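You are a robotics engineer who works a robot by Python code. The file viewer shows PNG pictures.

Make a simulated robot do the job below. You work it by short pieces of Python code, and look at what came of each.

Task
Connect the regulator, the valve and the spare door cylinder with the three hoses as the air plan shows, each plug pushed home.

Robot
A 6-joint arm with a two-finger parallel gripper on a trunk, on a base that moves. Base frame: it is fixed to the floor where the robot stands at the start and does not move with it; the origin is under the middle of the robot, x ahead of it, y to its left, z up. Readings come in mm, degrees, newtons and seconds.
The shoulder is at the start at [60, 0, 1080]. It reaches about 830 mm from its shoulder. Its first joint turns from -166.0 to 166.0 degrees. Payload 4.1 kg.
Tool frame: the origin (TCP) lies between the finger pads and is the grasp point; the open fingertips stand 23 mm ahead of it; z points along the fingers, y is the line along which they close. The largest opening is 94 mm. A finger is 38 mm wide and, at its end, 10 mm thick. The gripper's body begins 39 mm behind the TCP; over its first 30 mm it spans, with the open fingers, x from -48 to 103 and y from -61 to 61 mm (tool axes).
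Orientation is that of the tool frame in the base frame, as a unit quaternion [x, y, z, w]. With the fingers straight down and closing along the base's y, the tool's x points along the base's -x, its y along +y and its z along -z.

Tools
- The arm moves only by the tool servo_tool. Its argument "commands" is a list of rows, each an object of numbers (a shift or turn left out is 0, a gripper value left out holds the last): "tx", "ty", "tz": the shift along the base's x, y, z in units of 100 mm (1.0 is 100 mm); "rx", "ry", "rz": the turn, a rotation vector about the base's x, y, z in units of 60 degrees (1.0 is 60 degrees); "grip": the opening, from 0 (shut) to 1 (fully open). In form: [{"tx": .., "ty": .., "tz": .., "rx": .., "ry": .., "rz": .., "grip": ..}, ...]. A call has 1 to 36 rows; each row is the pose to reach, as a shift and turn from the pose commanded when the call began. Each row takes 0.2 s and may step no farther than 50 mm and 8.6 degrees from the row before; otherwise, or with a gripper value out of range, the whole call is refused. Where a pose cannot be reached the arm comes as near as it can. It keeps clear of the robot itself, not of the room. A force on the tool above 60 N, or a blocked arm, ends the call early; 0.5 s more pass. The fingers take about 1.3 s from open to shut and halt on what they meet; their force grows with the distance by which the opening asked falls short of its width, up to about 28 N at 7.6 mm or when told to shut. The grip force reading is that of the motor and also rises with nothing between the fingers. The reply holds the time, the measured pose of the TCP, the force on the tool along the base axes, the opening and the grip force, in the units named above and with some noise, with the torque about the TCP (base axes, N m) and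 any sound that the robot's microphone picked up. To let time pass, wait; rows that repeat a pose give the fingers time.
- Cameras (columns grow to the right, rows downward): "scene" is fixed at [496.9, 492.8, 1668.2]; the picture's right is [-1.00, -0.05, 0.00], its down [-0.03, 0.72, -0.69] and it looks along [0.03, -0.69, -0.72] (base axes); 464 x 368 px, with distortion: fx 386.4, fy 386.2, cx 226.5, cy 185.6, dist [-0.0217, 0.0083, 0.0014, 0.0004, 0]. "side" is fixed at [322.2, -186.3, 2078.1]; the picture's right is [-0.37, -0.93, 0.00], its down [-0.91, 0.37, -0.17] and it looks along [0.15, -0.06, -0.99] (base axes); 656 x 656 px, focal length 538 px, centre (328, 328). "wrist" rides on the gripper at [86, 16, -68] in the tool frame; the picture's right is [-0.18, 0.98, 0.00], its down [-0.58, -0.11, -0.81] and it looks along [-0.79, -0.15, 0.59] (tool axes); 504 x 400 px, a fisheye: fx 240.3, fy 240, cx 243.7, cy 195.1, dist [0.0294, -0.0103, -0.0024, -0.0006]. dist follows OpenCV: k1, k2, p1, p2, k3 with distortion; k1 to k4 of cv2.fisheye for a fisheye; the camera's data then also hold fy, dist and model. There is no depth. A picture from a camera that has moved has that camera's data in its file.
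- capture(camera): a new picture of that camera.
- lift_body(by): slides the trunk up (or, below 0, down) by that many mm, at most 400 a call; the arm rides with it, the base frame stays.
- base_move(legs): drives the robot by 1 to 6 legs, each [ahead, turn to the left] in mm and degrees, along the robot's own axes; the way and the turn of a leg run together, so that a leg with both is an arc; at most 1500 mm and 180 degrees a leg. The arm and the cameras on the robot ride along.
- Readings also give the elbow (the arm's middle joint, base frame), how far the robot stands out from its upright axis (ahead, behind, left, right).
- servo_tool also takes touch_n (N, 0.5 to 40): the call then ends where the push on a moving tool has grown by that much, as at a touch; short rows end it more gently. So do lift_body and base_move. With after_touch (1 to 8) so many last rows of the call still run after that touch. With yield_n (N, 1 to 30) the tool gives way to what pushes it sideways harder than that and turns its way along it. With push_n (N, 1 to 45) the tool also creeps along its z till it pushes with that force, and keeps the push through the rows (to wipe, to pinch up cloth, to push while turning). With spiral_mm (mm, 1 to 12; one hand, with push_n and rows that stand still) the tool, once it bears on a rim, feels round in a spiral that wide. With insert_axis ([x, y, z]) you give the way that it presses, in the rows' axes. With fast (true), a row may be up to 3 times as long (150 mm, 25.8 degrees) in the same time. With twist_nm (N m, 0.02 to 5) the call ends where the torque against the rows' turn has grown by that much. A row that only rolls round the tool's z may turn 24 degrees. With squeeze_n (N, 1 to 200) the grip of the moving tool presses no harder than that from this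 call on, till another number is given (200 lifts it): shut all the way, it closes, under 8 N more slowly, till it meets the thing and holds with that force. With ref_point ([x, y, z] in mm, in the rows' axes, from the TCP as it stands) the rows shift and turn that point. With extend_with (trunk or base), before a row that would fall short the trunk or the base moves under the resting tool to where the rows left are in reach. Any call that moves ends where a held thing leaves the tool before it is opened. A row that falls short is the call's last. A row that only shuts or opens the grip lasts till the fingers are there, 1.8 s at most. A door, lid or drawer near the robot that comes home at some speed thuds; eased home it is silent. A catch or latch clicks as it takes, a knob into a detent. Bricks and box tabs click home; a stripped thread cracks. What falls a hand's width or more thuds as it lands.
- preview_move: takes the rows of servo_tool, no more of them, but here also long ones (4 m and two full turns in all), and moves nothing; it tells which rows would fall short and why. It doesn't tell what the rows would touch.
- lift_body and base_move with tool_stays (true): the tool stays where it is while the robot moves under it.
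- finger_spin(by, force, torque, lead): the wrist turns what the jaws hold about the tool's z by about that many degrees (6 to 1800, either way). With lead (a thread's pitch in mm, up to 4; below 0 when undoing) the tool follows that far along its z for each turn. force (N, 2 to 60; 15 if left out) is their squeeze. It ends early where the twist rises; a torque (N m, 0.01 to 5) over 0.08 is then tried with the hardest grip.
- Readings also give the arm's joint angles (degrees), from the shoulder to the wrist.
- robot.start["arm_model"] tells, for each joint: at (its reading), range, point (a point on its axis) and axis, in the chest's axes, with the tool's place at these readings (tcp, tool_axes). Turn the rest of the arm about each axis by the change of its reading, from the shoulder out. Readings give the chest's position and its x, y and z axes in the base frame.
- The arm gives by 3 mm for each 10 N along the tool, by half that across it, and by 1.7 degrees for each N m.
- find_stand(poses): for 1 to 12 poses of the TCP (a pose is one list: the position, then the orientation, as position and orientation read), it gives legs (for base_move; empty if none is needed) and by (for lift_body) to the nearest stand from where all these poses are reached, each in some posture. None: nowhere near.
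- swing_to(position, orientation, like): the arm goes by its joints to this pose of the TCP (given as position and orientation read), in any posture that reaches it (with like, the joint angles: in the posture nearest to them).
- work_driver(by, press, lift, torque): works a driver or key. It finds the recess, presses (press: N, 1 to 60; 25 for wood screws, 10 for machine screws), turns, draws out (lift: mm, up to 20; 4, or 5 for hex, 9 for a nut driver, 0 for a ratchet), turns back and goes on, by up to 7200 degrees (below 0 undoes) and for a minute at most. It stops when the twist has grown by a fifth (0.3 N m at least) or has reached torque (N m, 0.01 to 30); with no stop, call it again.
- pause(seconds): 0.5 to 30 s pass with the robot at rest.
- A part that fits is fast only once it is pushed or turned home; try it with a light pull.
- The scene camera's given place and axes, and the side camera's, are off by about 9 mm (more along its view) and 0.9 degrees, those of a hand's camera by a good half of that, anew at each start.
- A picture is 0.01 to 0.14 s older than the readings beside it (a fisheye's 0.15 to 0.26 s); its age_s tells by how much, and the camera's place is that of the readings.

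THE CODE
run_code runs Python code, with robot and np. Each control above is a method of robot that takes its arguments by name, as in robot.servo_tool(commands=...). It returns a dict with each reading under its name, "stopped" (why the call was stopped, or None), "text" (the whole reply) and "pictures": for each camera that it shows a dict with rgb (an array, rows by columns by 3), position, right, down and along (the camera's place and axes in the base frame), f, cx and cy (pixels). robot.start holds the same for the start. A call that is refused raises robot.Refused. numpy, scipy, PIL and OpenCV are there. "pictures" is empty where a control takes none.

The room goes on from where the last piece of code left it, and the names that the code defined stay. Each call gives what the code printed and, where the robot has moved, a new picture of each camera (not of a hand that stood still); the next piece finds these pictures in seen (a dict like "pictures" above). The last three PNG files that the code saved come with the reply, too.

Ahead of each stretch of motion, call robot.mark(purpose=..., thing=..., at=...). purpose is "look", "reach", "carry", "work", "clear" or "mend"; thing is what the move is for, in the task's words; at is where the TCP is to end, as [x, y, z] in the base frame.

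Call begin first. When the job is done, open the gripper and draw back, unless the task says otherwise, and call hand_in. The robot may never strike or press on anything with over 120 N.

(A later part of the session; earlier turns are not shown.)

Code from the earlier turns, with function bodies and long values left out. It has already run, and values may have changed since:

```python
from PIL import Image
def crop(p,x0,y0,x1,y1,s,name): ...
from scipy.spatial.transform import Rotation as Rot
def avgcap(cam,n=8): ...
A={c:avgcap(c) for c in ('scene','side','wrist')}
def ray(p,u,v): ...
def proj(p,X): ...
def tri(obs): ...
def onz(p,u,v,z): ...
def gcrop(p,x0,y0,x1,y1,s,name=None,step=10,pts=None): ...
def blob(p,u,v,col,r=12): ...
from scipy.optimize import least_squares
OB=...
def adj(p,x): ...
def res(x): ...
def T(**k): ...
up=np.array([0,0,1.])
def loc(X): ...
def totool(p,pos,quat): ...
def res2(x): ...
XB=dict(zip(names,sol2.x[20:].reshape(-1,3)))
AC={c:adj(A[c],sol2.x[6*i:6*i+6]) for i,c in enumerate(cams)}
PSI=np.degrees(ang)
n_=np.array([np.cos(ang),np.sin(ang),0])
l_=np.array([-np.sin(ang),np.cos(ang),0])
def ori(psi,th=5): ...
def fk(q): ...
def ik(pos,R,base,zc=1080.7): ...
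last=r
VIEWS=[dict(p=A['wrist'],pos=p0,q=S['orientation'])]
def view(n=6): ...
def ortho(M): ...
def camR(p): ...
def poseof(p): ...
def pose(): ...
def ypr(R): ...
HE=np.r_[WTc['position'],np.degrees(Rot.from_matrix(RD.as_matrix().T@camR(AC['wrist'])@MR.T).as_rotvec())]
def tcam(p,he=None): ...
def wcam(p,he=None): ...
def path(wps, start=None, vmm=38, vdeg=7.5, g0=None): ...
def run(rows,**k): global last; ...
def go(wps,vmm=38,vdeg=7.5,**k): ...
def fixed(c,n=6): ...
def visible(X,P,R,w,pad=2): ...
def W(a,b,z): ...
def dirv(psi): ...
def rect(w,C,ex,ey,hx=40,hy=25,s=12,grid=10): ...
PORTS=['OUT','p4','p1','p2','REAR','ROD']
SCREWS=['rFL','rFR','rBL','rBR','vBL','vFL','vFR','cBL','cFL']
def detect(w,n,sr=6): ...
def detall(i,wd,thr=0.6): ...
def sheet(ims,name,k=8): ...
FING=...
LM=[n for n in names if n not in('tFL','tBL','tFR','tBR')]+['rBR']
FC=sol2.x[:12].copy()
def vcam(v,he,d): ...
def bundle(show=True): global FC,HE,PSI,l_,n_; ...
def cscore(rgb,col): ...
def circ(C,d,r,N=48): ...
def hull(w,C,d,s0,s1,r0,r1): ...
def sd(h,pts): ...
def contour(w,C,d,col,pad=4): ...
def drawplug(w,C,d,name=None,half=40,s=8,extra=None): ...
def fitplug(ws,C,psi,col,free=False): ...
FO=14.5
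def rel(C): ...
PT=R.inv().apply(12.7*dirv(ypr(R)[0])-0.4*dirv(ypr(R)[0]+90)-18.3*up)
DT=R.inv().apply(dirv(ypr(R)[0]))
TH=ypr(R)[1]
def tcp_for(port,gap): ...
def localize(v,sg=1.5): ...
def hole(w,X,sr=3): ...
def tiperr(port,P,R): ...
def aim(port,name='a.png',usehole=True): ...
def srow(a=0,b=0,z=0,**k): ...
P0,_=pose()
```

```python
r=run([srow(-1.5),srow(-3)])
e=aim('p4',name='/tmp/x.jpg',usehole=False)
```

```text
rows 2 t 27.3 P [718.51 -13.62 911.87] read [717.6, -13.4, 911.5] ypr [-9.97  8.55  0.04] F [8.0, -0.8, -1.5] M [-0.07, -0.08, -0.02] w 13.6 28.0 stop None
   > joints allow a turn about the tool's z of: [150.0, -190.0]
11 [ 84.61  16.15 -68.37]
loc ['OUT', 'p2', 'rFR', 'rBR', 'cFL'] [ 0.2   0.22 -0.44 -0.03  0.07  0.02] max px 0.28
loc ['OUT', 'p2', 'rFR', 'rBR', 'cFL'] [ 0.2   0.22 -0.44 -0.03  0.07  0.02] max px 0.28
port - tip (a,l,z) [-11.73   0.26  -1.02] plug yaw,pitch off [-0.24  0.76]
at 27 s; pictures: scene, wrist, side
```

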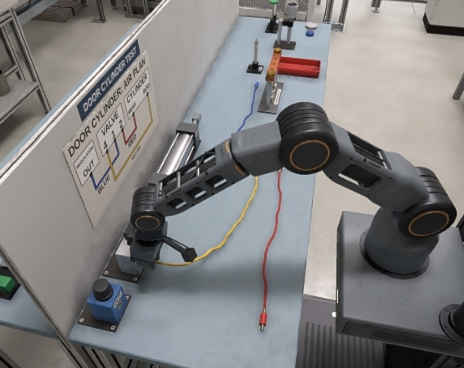

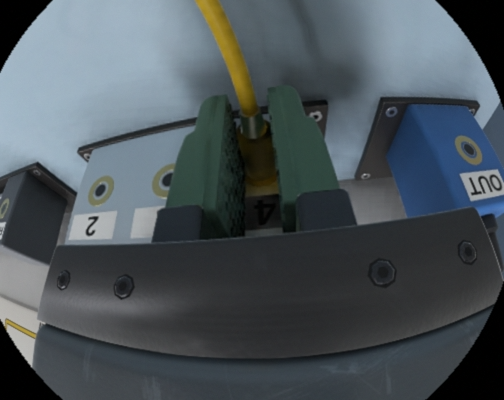

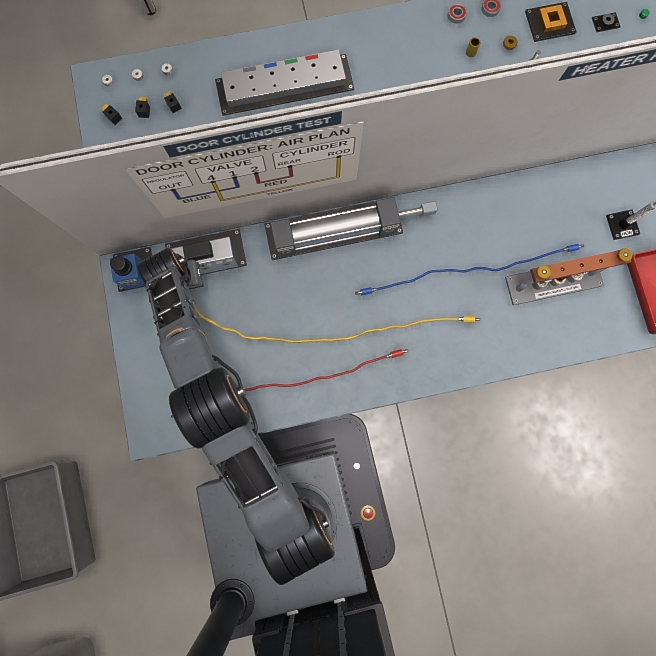

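```python
import inspect
def bundle(show=False):
    global HE,FC,n_,l_,PSI
    vs=[v for v in VIEWS if v.get('ob')]
    for v in vs:v['PR']=poseof(v['p'])
    nv=len(vs)
    def f(x,dbg=False):
        he=x[:6];hw=x[18];D=x[19:19+6*nv].reshape(-1,6);Xs=dict(zip(LM,x[19+6*nv:].reshape(-1,3)));r=[]
        for i,c in enumerate(['side','scene']):
            d=x[6+6*i:12+6*i];ns=[n for n in LM if n in OB[c]]
            r+=[((proj(adj(A[c],d),[Xs[n] for n in ns])-np.array([OB[c][n] for n in ns]))/0.4).ravel(),d[:3]/10,d[3:]/0.8]
        for v,d in zip(vs,D):
            ns=list(v['ob']);e=proj(vcam(v,he,d),[Xs[n] for n in ns])-np.array([v['ob'][n] for n in ns])
            sg=np.array([2,2,.7,.12,.12,.2]) if v is VIEWS[0] else np.array([.7,.7,.7,.1,.1,.1])
            r+=[e.ravel()/0.35,(d-np.r_[(v['pos']-v['PR'][0])/2,0,0,0])/sg]
            if dbg: print('view',d,np.abs(e).max().round(2))
        for g in (SCREWS,['yL','yR','rL','rR','bL','bR'],PORTS):
            z=np.array([Xs[n][2] for n in g]);r.append((z-z.mean())/0.3)
        dd=Xs['OUT']-Xs['ROD'];nn=np.array([dd[1],-dd[0],0]);nn/=np.linalg.norm(nn)
        r.append(np.array([(Xs[n]-Xs['OUT'])@nn for n in PORTS])/0.3)
        e=proj(tcam(A['wrist'],he),[[sx*hw,y,23] for _,sx,y in FING[:8]])-np.array([u for u,_,_ in FING[:8]])
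        r+=[e.ravel()/1.0,he[3:]/0.6,[(hw-18.5)/1]]
        return np.concatenate(r)
    s=least_squares(f,np.r_[HE,FC,18.3,np.zeros(6*nv),np.concatenate([XB[n] for n in LM])],max_nfev=15)
    HE=s.x[:6];FC=s.x[6:18];XB.update(zip(LM,s.x[19+6*nv:].reshape(-1,3)))
    for i,c in enumerate(['side','scene']):AC[c]=adj(A[c],FC[6*i:6*i+6])
    d=XB['OUT']-XB['ROD'];PSI=np.degrees(-np.arctan2(d[0],d[1]));n_=dirv(PSI);l_=dirv(PSI+90)
    if show: f(s.x,True)
    print('HE',HE,s.x[18],'cost',s.cost,'PSI',PSI)
    for n in PORTS+['yL','bL']:print(n,XB[n])
bundle(True)
ZP=XB['yL'][2]
Pg,Rg,wg=localize(VIEWS[5]);print('grasp',Pg)
Ps,Rs,w=localize(VIEWS[10]);d=XB['p4']-Ps;print('seated port rel TCP',d@n_,d@l_,d[2],ypr(Rs))
CMD=[Ps-3*n_,Rs]
def run(rows,**k):
    global last
    last=robot.servo_tool(commands=rows,**k);P,R=pose();P=(P+np.array(last['position']))/2;q=rows[-1]
    if last['stopped']: CMD[:]=[P,R]
    else: CMD[:]=[CMD[0]+100*np.array([q.get(a,0) for a in('tx','ty','tz')]),Rot.from_rotvec(np.radians(60)*np.array([q.get(a,0) for a in('rx','ry','rz')]))*CMD[1]]
    F=np.array(last['contact_force'])
    print('rows',len(rows),'t',last['time'],'P',P,'P-cmd',P-CMD[0],'ypr',ypr(R),'F(a,l,z)',np.array([F@n_,F@l_,F[2]]),'M',last['moment'],'w',last['width'],last['grip_force'])
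    std=('time','position','orientation','contact_force','moment','width','grip_force','joint','elbow','trunk travel','robot x','stands out','chest')
    for ln in last['text'].split('\n'):
        if not ln.startswith(std): print('   >',ln)
    return last
def go(wps,vmm=38,vdeg=7.5,**k): return run(path(wps,start=tuple(CMD),vmm=vmm,vdeg=vdeg),**k)
def fl(x): return [float(a) for a in x]
def release(thing):
    robot.mark(purpose="clear",thing=thing,at=fl(CMD[0]-8*n_+30*up))
    g=30/94
    run([srow(2,0,0,grip=g),srow(2,0,0,grip=g),srow(2,0,0,grip=g),srow(0,0,10),srow(-8,0,30)])
def pregrasp(C,ps,z=897): G=C-FO*dirv(ps);G[2]=z;return G
release("yellow hose plug in valve port 4")
G=pregrasp(XB['bL'],78.5)
robot.mark(purpose="reach",thing="blue hose, left plug",at=fl(pregrasp(XB['bL'],78.5,875)))
go([(W(-75,-170,970),8,8),(W(-118,-490,935),74,8),(G,78.5,8)])
def lookplug(C,ps,col,name='a.png'):
    v=view();i=len(VIEWS)-1;detall(i,last['width'],0.75)
    Pm,Rm=poseof(v['p']);Pe=0.5*CMD[0]+0.25*Pm+0.25*v['pos']
    if v['ob']: print('visual',localize(v)[0]-Pe)
    v['PR']=(Pm,Rm);w=vcam(v,HE,np.r_[Pe-Pm,0,0,0]);CMD[0]=Pe
    C,ps,_=fitplug([w],np.r_[C[:2],ZP],ps,col);drawplug(w,C,dirv(ps),name,half=55,s=7)
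    d=C-Pe;y=ypr(CMD[1])[0];print('rel',np.array([d@dirv(y),d@dirv(y+90),d[2]]),'loc',loc(C));return C,ps
C,ps=lookplug(XB['bL'],78.5,'b')
```

```text
view [-1.41 -0.48  0.03 -0.11 -0.04 -0.09] 0.4
view [ 0.27  1.07 -0.31  0.12 -0.02  0.07] 0.26
view [ 0.11  0.59  0.27 -0.01 -0.01  0.08] 0.31
view [-0.14 -0.47  0.53 -0.02  0.01 -0.14] 0.31
view [ 0.23 -0.23  0.95 -0.01 -0.01 -0.03] 0.17
view [ 0.1   1.39  0.89 -0.   -0.01  0.01] 0.04
view [-1.12  1.46 -1.57  0.01  0.04  0.03] 0.2
view [-1.76  1.    0.11 -0.05  0.02 -0.  ] 0.23
view [ 0.23  0.48 -0.54 -0.03 -0.01  0.03] 0.17
view [ 0.47 -0.27 -0.96  0.02 -0.01  0.04] 0.15
view [ 0.64  0.04  0.73  0.03 -0.04 -0.02] 0.11
view [-0.23  0.58  0.26 -0.    0.04  0.01] 0.35
HE [ 61.12   6.55 -56.33  -0.07   0.36  -0.31] 18.536826665145362 cost 49.27551831159811 PSI -9.844633251541923
OUT [764.32 103.12 893.68]
p4 [743.47 -17.58 893.59]
p1 [735.29 -64.64 893.62]
p2 [ 727.09 -111.85  893.65]
REAR [ 703.17 -248.96  893.62]
ROD [ 661.75 -487.98  893.54]
yL [703.05 132.68 856.36]
bL [ 556.59 -389.22  856.39]
loc ['rFR'] [ 0.38  1.38  0.68 -0.   -0.02  0.03] max px 0.04
grasp [696.09 121.42 875.28]
loc ['OUT', 'p2', 'rFR', 'rBR'] [ 0.67  0.1   0.73  0.03 -0.04 -0.03] max px 0.08
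seated port rel TCP 25.426419650864137 -0.3032428506461603 -18.858915617763046 [-10.     8.06  -0.02]
rows 5 t 28.9 P [704.63  -9.27 941.36] P-cmd [-3.    1.79 -1.09] ypr [-9.86  7.94 -0.12] F(a,l,z) [ 0.15 -0.28  0.4 ] M [0.03, 0.02, 0.03] w 29.4 0.2
rows 16 t 32.6 P [ 552.45 -402.91  898.41] P-cmd [-1.24  0.52  1.41] ypr [78.54  7.88 -0.1 ] F(a,l,z) [-0.34 -0.36  0.1 ] M [0.01, 0.0, 0.0] w 29.4 0.1
12 [ 87.56  16.17 -68.14]
plug [ 552.77 -392.67   79.73  856.36    7.1    24.4 ] rms 0.63
rel [ 10.22   2.39 -41.35] loc [-123.67 -524.67  856.36]
at 33 s; pictures: scene, wrist, side, a.png
```

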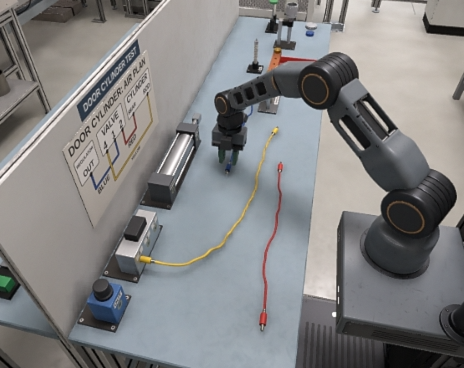

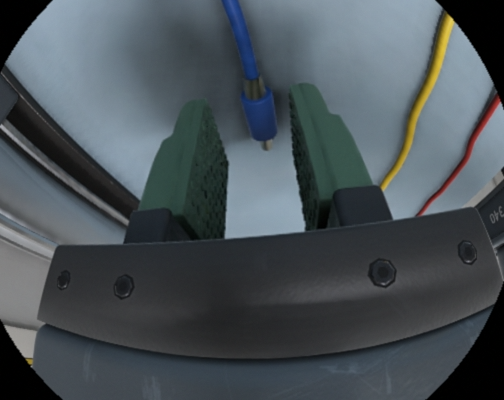

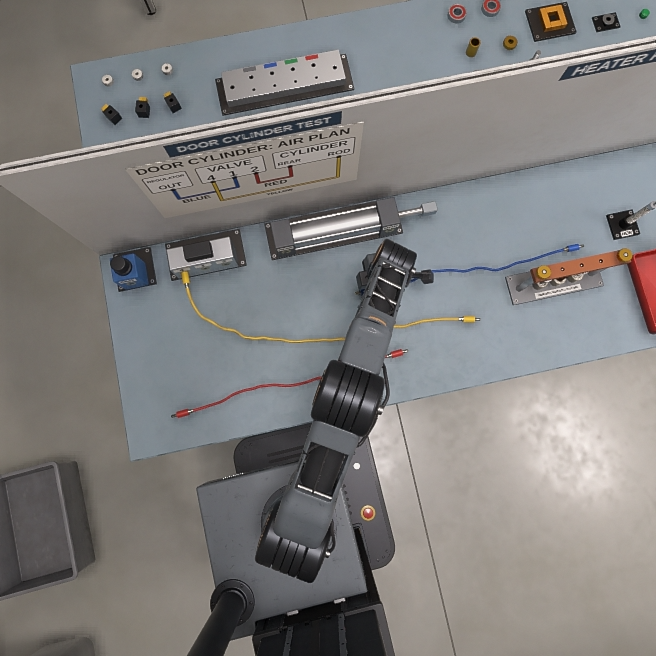

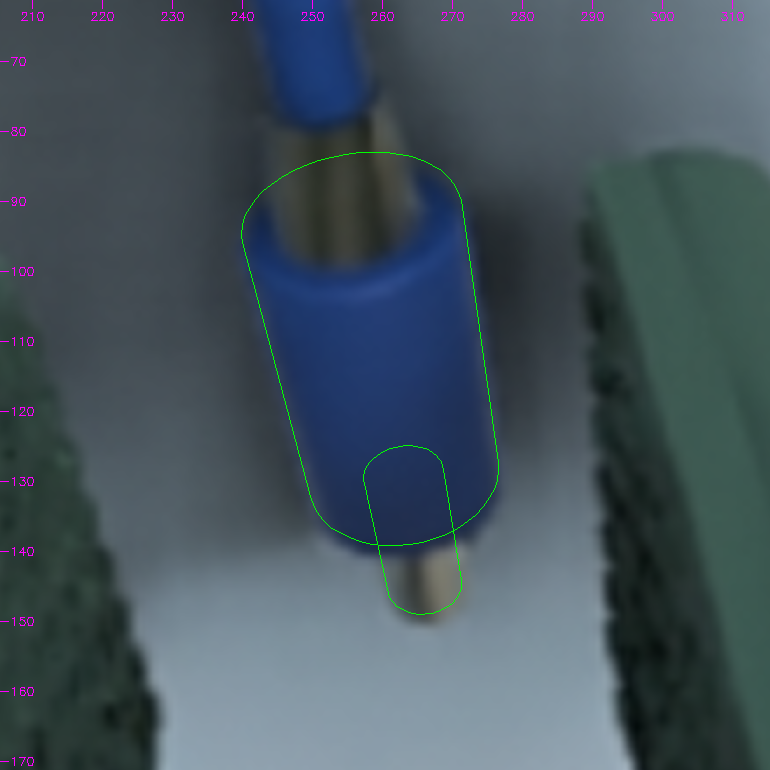

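```python
w0=localize(VIEWS[0])[2];w1=localize(VIEWS[1])[2];w2=localize(VIEWS[2])[2]
K,er=tri([(AC['side'],117.5,263.1),(AC['scene'],100.4,285),(w0,239.3,208),(w1,304,168.7)]);print(loc(K),er)
ims=[rect(w,K,-l_,-n_,25,25,9) for w in(AC['side'],w1,w2)]
Image.fromarray(np.hstack(ims)).save('a.png')
for (sc_,uv,Pv) in [(AC['scene'],(300.5,246.5),0),(AC['scene'],(221.2,178.8),1)]:
    Pq,Rq,_=localize(VIEWS[Pv]);q=totool(sc_,Pq,Rq.as_quat());o,d=ray(q,*uv);print([o+d*(y-o[1])/d[1] for y in(10,15)])
for (sc_,uv,Pv) in [(AC['side'],(66.8,444.6),0),(AC['side'],(120,350.3),1)]:
    Pq,Rq,_=localize(VIEWS[Pv]);q=totool(sc_,Pq,Rq.as_quat());o,d=ray(q,*uv);print([o+d*(y-o[1])/d[1] for y in(-10,-15)])
```

```text
loc ['rFL', 'rFR', 'rBL', 'vFL', 'vBL', 'OUT', 'p4', 'p1', 'ROD', 'yL', 'rL', 'rR', 'bL'] [-1.03 -0.27  0.23 -0.12  0.   -0.11] max px 0.41
loc ['OUT', 'p4', 'p1', 'p2', 'rFL', 'rFR', 'rBR', 'vBL', 'vFL', 'vFR', 'cBL', 'cFL'] [ 0.26  0.62 -0.26  0.18 -0.02  0.09] max px 0.24
loc ['OUT', 'p4', 'p1', 'p2', 'rFL', 'yL', 'vFL'] [ 0.03  0.54  0.17 -0.02 -0.04  0.11] max px 0.27
[ 27.    -0.46 961.2 ] [0.41211188708453406, 0.5089208914906075, 0.6397840588449586, 0.820138312031282]
loc ['rFL', 'rFR', 'rBL', 'vFL', 'vBL', 'OUT', 'p4', 'p1', 'ROD', 'yL', 'rL', 'rR', 'bL'] [-1.03 -0.27  0.23 -0.12  0.   -0.11] max px 0.41
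[array([-45.16,  10.  , -35.68]), array([-46.35,  15.  , -42.51])]
loc ['OUT', 'p4', 'p1', 'p2', 'rFL', 'rFR', 'rBR', 'vBL', 'vFL', 'vFR', 'cBL', 'cFL'] [ 0.26  0.62 -0.26  0.18 -0.02  0.09] max px 0.24
[array([-47.46,  10.  , -38.74]), array([-46.22,  15.  , -43.73])]
loc ['rFL', 'rFR', 'rBL', 'vFL', 'vBL', 'OUT', 'p4', 'p1', 'ROD', 'yL', 'rL', 'rR', 'bL'] [-1.03 -0.27  0.23 -0.12  0.   -0.11] max px 0.41
[array([-47.19, -10.  , -30.68]), array([-45.73, -15.  , -41.67])]
loc ['OUT', 'p4', 'p1', 'p2', 'rFL', 'rFR', 'rBR', 'vBL', 'vFL', 'vFR', 'cBL', 'cFL'] [ 0.26  0.62 -0.26  0.18 -0.02  0.09] max px 0.24
[array([-48.34, -10.  , -28.24]), array([-45.27, -15.  , -42.78])]
at 33 s; pictures: a.png
```

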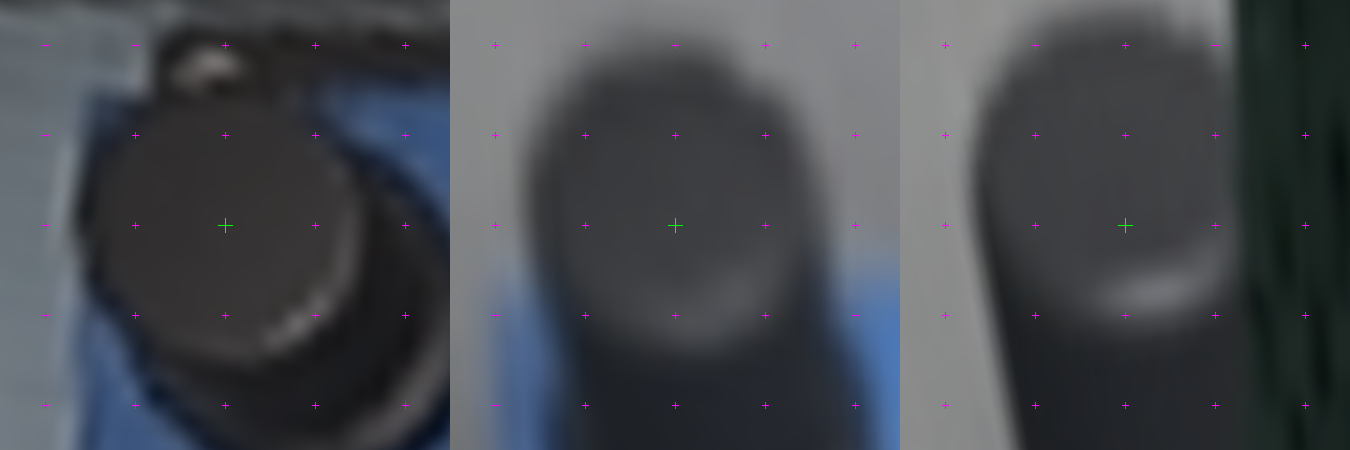

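```python
def grasp(C,ps,col,fo=14,th=8,name='a.png'):
    global PT,DT,TH,GP
    zt=874.5+18.5*(np.sin(np.radians(th))-np.sin(np.radians(7.7)))
    G=C-fo*dirv(ps);G[2]=zt+3.5;M=G.copy();M[2]=zt+12
    rows=path([(M,ps,th),(G,ps,th)],start=tuple(CMD),vmm=9)
    for i in range(1,7): q=dict(rows[-1]);q['tz']-=0.012;rows.append(q)
    run(rows,touch_n=2.5)
    CMD[0]=np.r_[G[:2],zt];CMD[1]=ori(ps,th)
    v=view();v['PR']=(CMD[0],CMD[1].as_matrix());w=vcam(v,HE,np.zeros(6));C,p2,_=fitplug([w],C,ps,col);i1=drawplug(w,C,dirv(p2),half=50,s=7)
    d=C-CMD[0];print('rel',np.array([d@dirv(ps),d@dirv(ps+90),d[2]]))
    if not last['stopped'] or abs(d@dirv(ps)-fo)>3.5:
        Image.fromarray(i1).save(name);print('NOT SHUT');return
    run([dict(tz=0.006,grip=0.0),dict(tz=0.006,grip=0.0)])
    GP=np.array([d@dirv(ps),-0.25,ZP-CMD[0][2]]);TH=th;setplug()
    v=view();Image.fromarray(np.hstack([i1,showheld(v)])).save(name)
def setplug(pitch=0):
    global PT,DT
    R=ori(0,TH).inv();PT=R.apply(GP);DT=R.apply([np.cos(np.radians(pitch)),0,np.sin(np.radians(pitch))])
def showheld(v):
    R=ori(0,TH);u=dict(p=v['p'],PR=(np.zeros(3),R.as_matrix()));w=vcam(u,HE,np.zeros(6));w['rgb']=(255*(w['rgb']/255)**0.65).astype(np.uint8)
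    return drawplug(w,R.apply(PT),R.apply(DT),half=50,s=7)
C=C+0.9*dirv(ps)
robot.mark(purpose="reach",thing="blue hose, left plug",at=fl(np.r_[(C-19.5*dirv(ps))[:2],875.5]))
grasp(C,79,'b',19.5,9)
```

```text
rows 10 t 34.7 P [ 546.75 -411.2   875.38] P-cmd [0. 0. 0.] ypr [78.96  8.85  0.1 ] F(a,l,z) [0.32 1.07 1.8 ] M [-0.02, 0.0, -0.02] w 29.4 0.1
   > stopped in row 7: the force on the tool changed by as much as was asked; the commanded pose now lies on the row's line, as far along as the tool got
13 [ 84.98  15.95 -67.68]
plug [ 557.   -381.17   72.08  856.36    7.1    24.4 ] rms 3.58
rel [ 30.7   -1.97 -18.56]
NOT SHUT
at 35 s; pictures: scene, wrist, side, a.png
```

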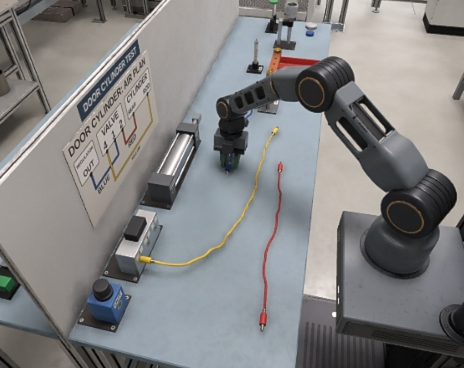

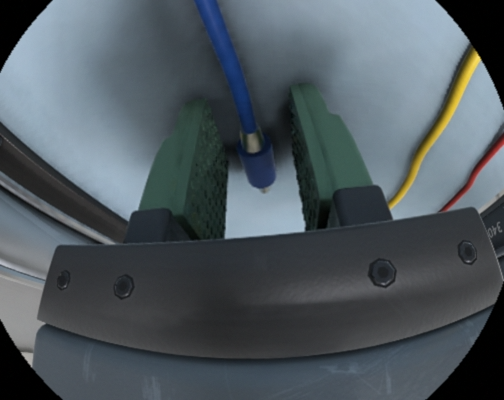

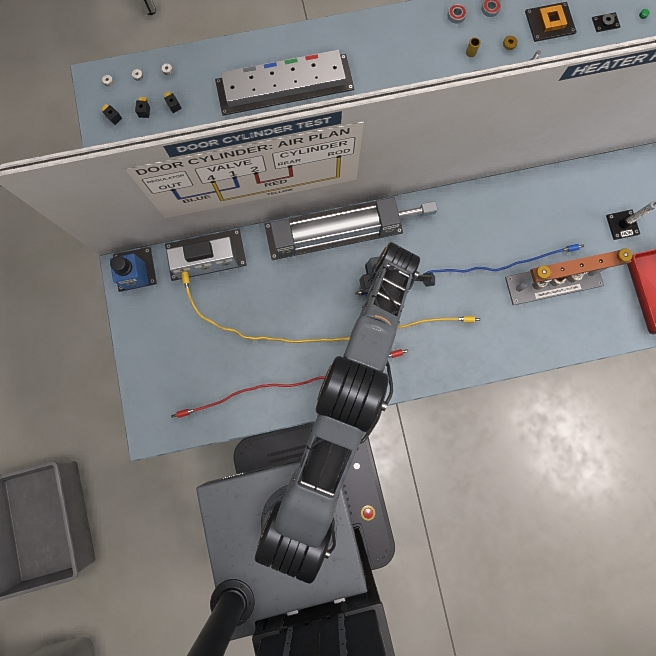

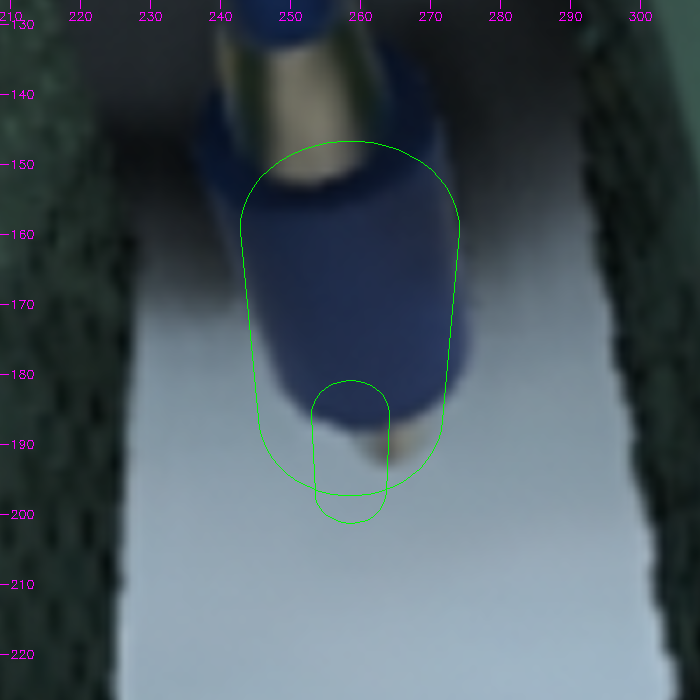

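```python
def cscore(rgb,col):
    f=rgb.astype(np.float32);R,G,B=f[...,0],f[...,1],f[...,2];s=R+G+B+30
    return 100*{'r':R-(G+B)/2,'y':R-B,'b':B-G}[col]/s
v=VIEWS[-1];w=vcam(v,HE,np.zeros(6));C,p2,_=fitplug([w],C,79,'b');drawplug(w,C,dirv(p2),'a.png',half=50,s=7)
d=C-CMD[0];print('rel',np.array([d@dirv(79),d@dirv(169),d[2]]))
```

```text
plug [ 554.05 -391.49   80.25  856.36    7.1    24.4 ] rms 0.83
rel [ 20.    -1.04 -18.56]
at 35 s; pictures: a.png
```

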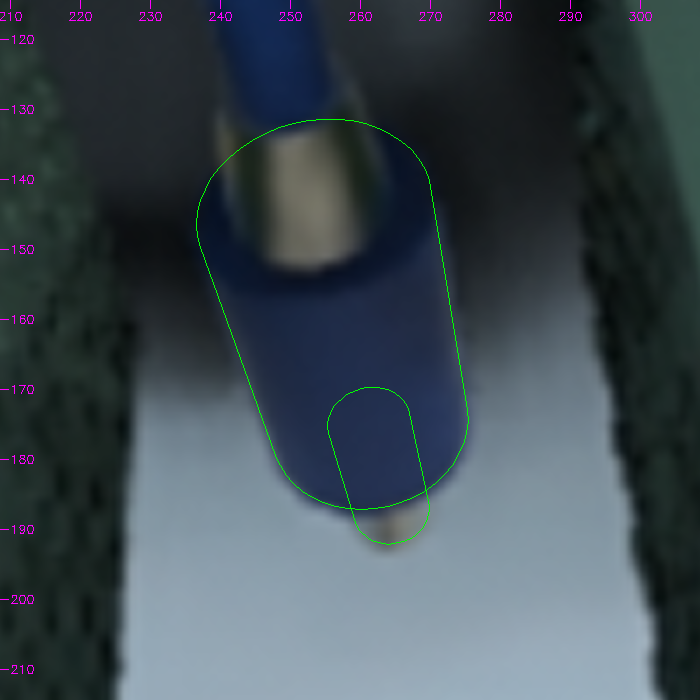

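```python
dd=(1.0*dirv(79)-0.7*dirv(169)+0.8*up)/100
q=dict(tx=float(dd[0]),ty=float(dd[1]),tz=float(dd[2]),grip=0.0)
run([q,q])
GP=np.array([19.6,-0.3,-18.9]);TH=9;setplug();v=view();i2=showheld(v)
GP=np.array([13.2,-0.3,-18.9]);TH=7.72;setplug();i1=showheld(VIEWS[5])
GP=np.array([19.6,-0.3,-18.9]);TH=9;setplug()
Image.fromarray(np.hstack([i1,i2])).save('a.png')
```

```text
rows 2 t 35.4 P [ 549.79 -410.5   876.86] P-cmd [-0.3  -0.42  1.14] ypr [78.97  8.95  0.12] F(a,l,z) [ 0.   0.  -0.2] M [-0.02, 0.02, -0.01] w 13.4 27.8
14 [ 86.16  16.04 -67.46]
at 35 s; pictures: scene, wrist, side, a.png
```

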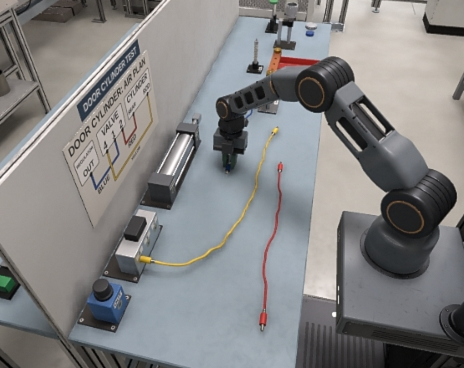

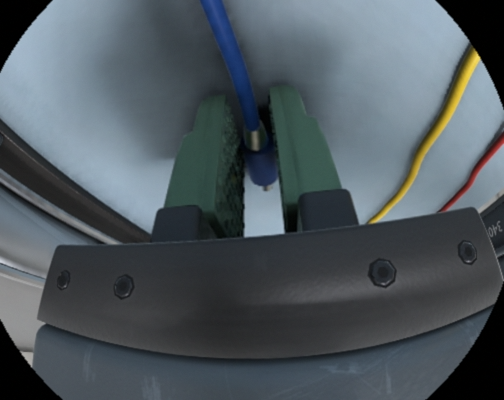

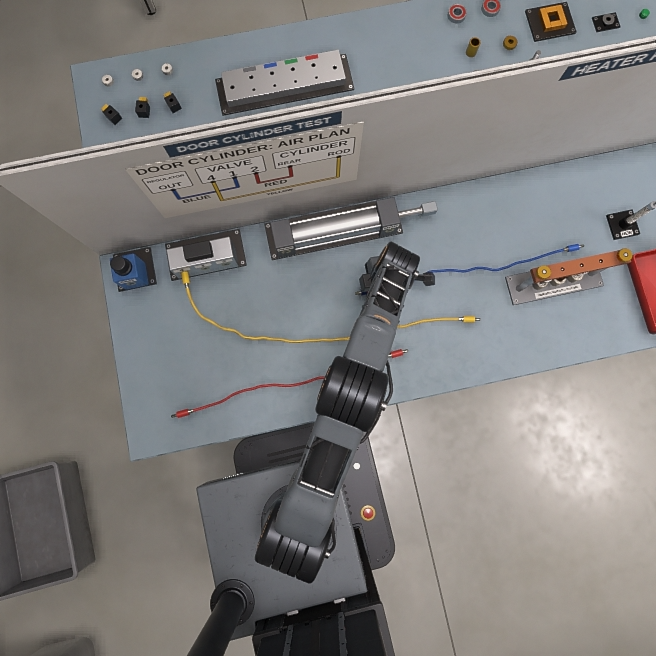

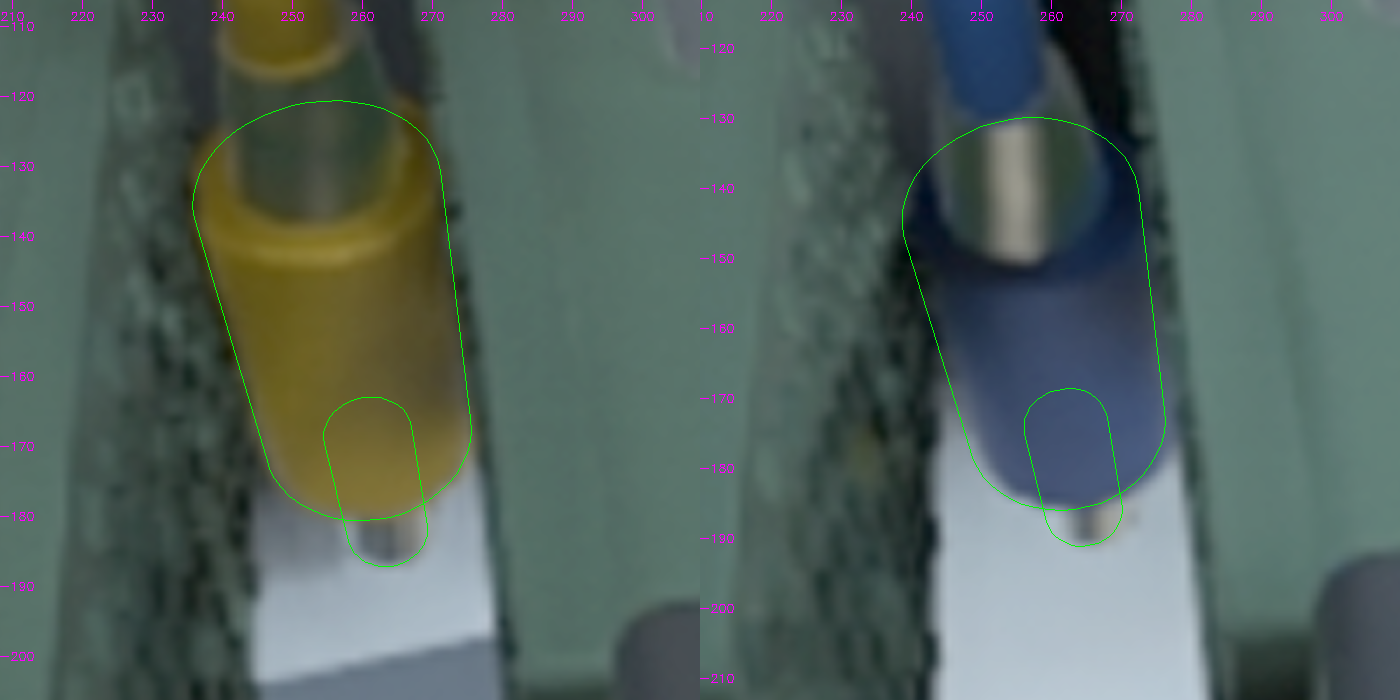

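```python
GP=np.array([19.6,0.15,-19.1]);setplug()
E=tcp_for('OUT',11);print(loc(E))
robot.mark(purpose="carry",thing="blue hose plug to the regulator's OUT port",at=fl(E))
go([(W(-120,-490,915),79,TH),(W(-115,-220,950),72,TH),(W(-112,-50,945),28,TH),(W(-85,-1,917),PSI+2,TH),(E,PSI,TH)],vmm=32,vdeg=7)
e=aim('OUT')
```

```text
[-55.8   -0.15 912.78]
rows 26 t 41.1 P [707.3  112.9  910.81] P-cmd [-2.02  0.39 -1.97] ypr [-9.34  9.05 -0.04] F(a,l,z) [-1.1   0.52 -0.8 ] M [0.03, 0.02, 0.0] w 13.5 28.2
15 [ 85.05  14.72 -67.06]
loc ['p2', 'vFL'] [-0.25  2.16  0.43 -0.07  0.01 -0.01] max px 0.14
hole 0.98 [ 0.03  0.2  -0.4 ]
loc ['p2', 'vFL', 'OUT'] [-0.08  1.95  0.67  0.01  0.01 -0.04] max px 0.32
port - tip (a,l,z) [13.22 -1.42  1.58] plug yaw,pitch off [0.42 0.01]
at 41 s; pictures: scene, wrist, side, a.png
```

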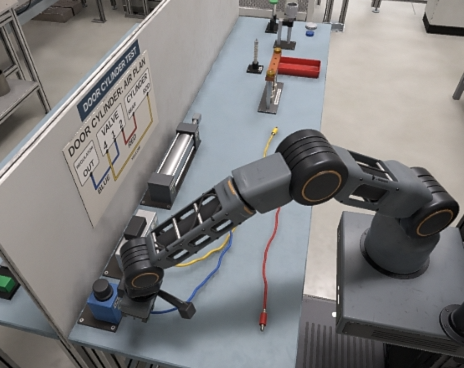

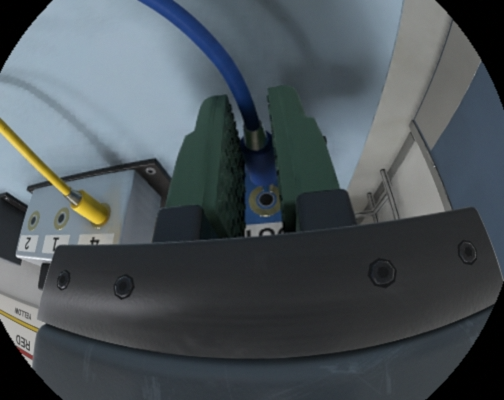

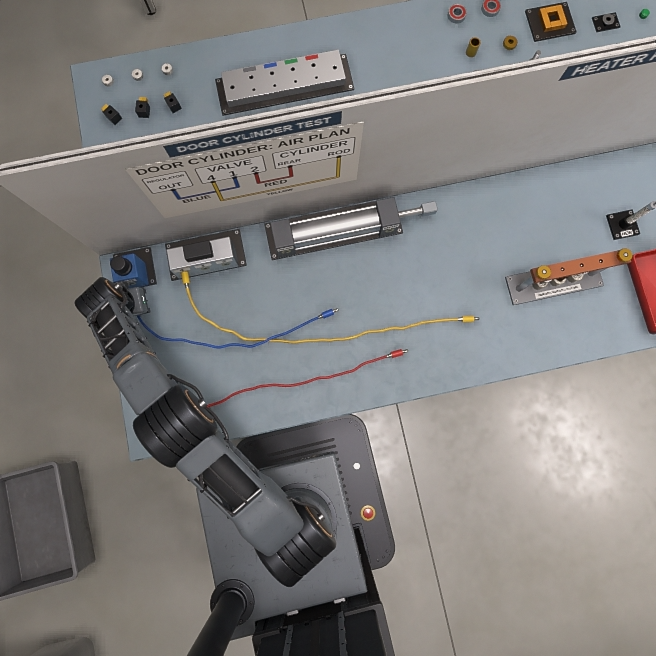

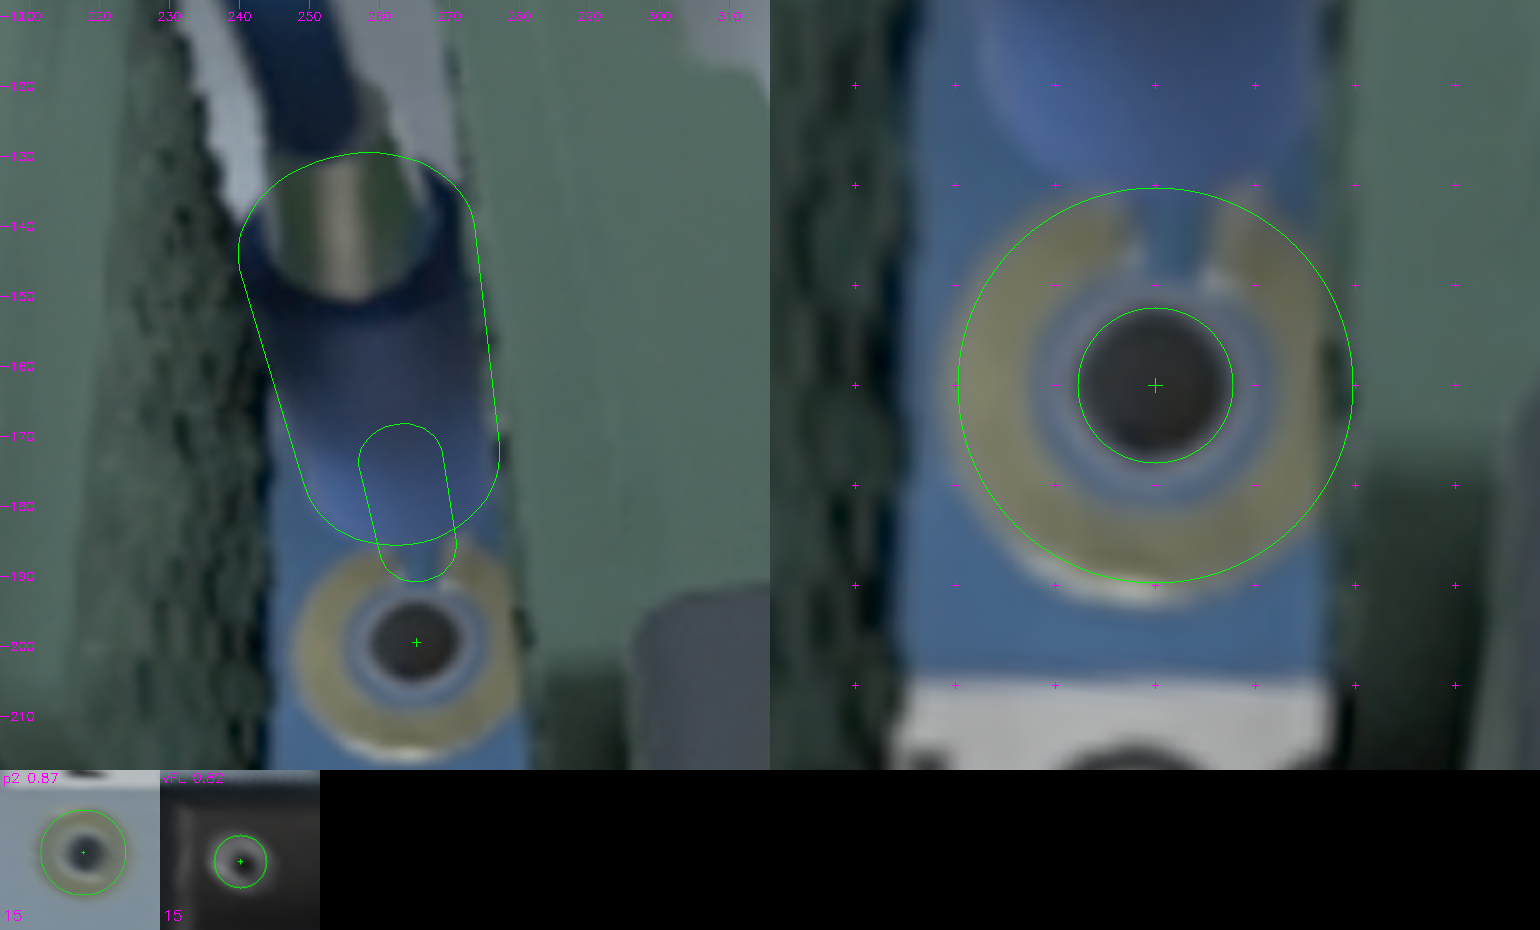

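```python
def insert(port,e,thing):
    robot.mark(purpose="work",thing=thing,at=fl(tcp_for(port,-12.5)))
    a=e[0];rows=[srow(a*0.2,e[1]*.7,e[2]*.7),srow(a*0.5,e[1],e[2])]+[srow(a+x,e[1],e[2]) for x in(-3.5,-1.6,0.1,1.8,3.5)]
    r=run(rows,touch_n=6);F=np.array(r['contact_force'])
    if r['stopped'] or np.linalg.norm(F)>5: print('NOT FREE');return False
    r=run([srow(1.5*i) for i in range(1,18)],touch_n=27)
    return 'snap' in r['text']
ok=insert('OUT',(13.2,-1.3,1.7),"blue hose plug into the regulator's OUT port");print(ok)
e=aim('OUT',usehole=False)
```

```text
rows 7 t 43.2 P [722.59 108.5  914.32] P-cmd [-2.96  0.11 -0.16] ypr [-9.71  8.85 -0.18] F(a,l,z) [-2.86  0.11  0.1 ] M [-0.01, 0.05, 0.06] w 13.4 27.9
rows 17 t 46.9 P [732.97 107.87 915.32] P-cmd [0. 0. 0.] ypr [-9.97  7.23 -0.44] F(a,l,z) [-6.76 -1.38  3.  ] M [0.01, -0.01, 0.02] w 13.4 28.1
   > heard: snap
   > stopped in row 15: the force on the tool changed by as much as was asked; the commanded pose now lies on the row's line, as far along as the tool got
True
16 [ 83.71  16.04 -68.66]
loc ['p2', 'vFL'] [-0.21  1.43 -1.07  0.05  0.   -0.02] max px 0.07
loc ['p2', 'vFL'] [-0.21  1.43 -1.07  0.05  0.   -0.02] max px 0.07
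port - tip (a,l,z) [-12.93  -0.37  -0.5 ] plug yaw,pitch off [-0.21 -1.78]
at 47 s; pictures: scene, wrist, side, a.png
```

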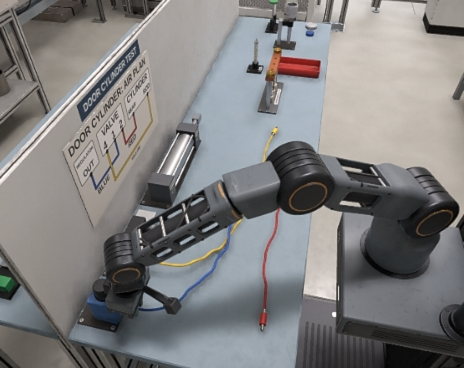

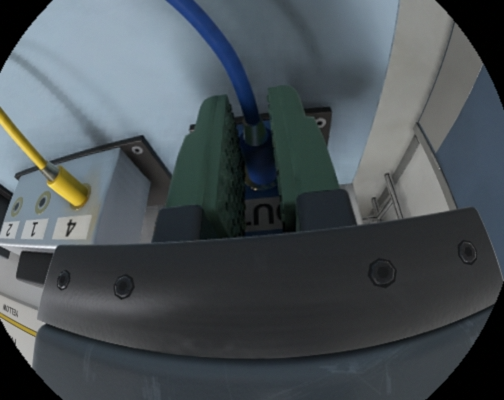

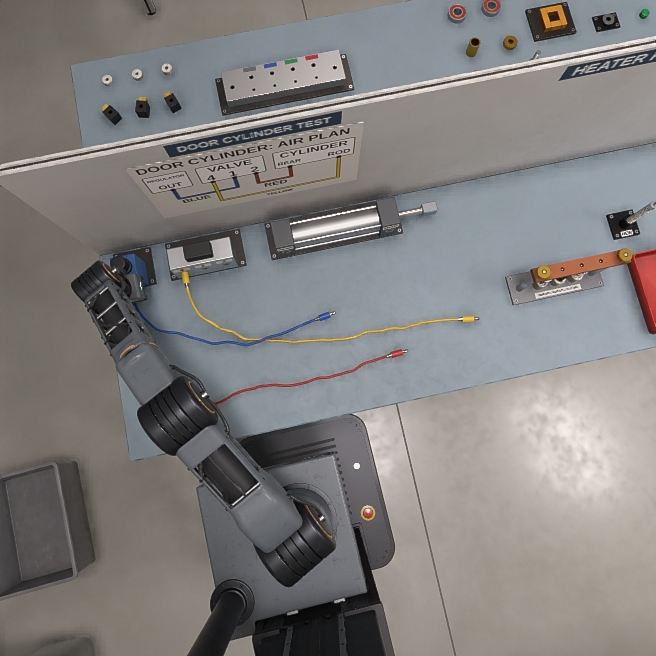

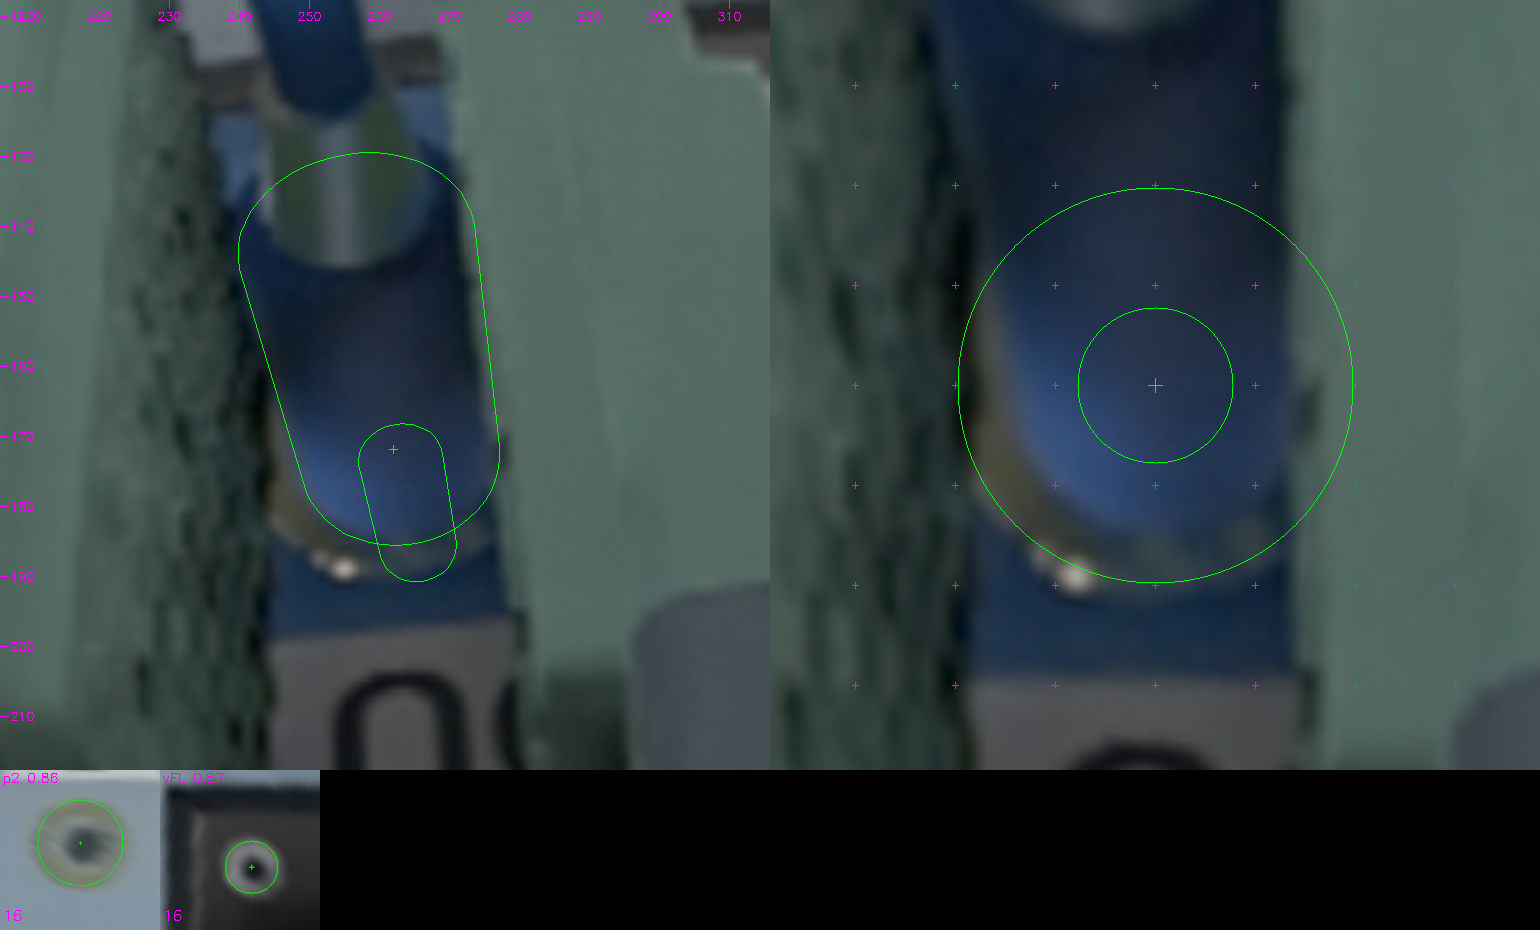

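```python
def pull(port,thing):
    Fa=np.array(last['contact_force'])@n_;d=max(0,-Fa)/2.1+3.2
    CMD[0]=CMD[0]+max(0,-Fa)/2.1*n_;CMD[1]=ori(PSI,TH)
    robot.mark(purpose="work",thing=thing,at=fl(tcp_for(port,-12)))
    run([srow(-d/3),srow(-2*d/3),srow(-d)])
pull('OUT',"light pull on the blue plug in the OUT port")
e=aim('OUT',usehole=False)
sd_=fixed('side');gcrop(sd_,280,285,370,355,10,'b.png')
```

```text
rows 3 t 47.8 P [732.11 108.3  913.78] P-cmd [ 2.3  -0.12 -1.54] ypr [-9.87  7.87 -0.35] F(a,l,z) [10.28 -0.15  0.4 ] M [-0.08, -0.17, 0.02] w 13.4 28.7
17 [ 86.8   14.15 -68.46]
loc ['p2', 'vFL'] [ 1.36  1.88  0.35 -0.01 -0.02  0.02] max px 0.11
loc ['p2', 'vFL'] [ 1.36  1.88  0.35 -0.01 -0.02  0.02] max px 0.11
port - tip (a,l,z) [-12.2   -0.64  -0.56] plug yaw,pitch off [-0.06 -1.11]
at 48 s; pictures: scene, wrist, side, a.png, b.png
```

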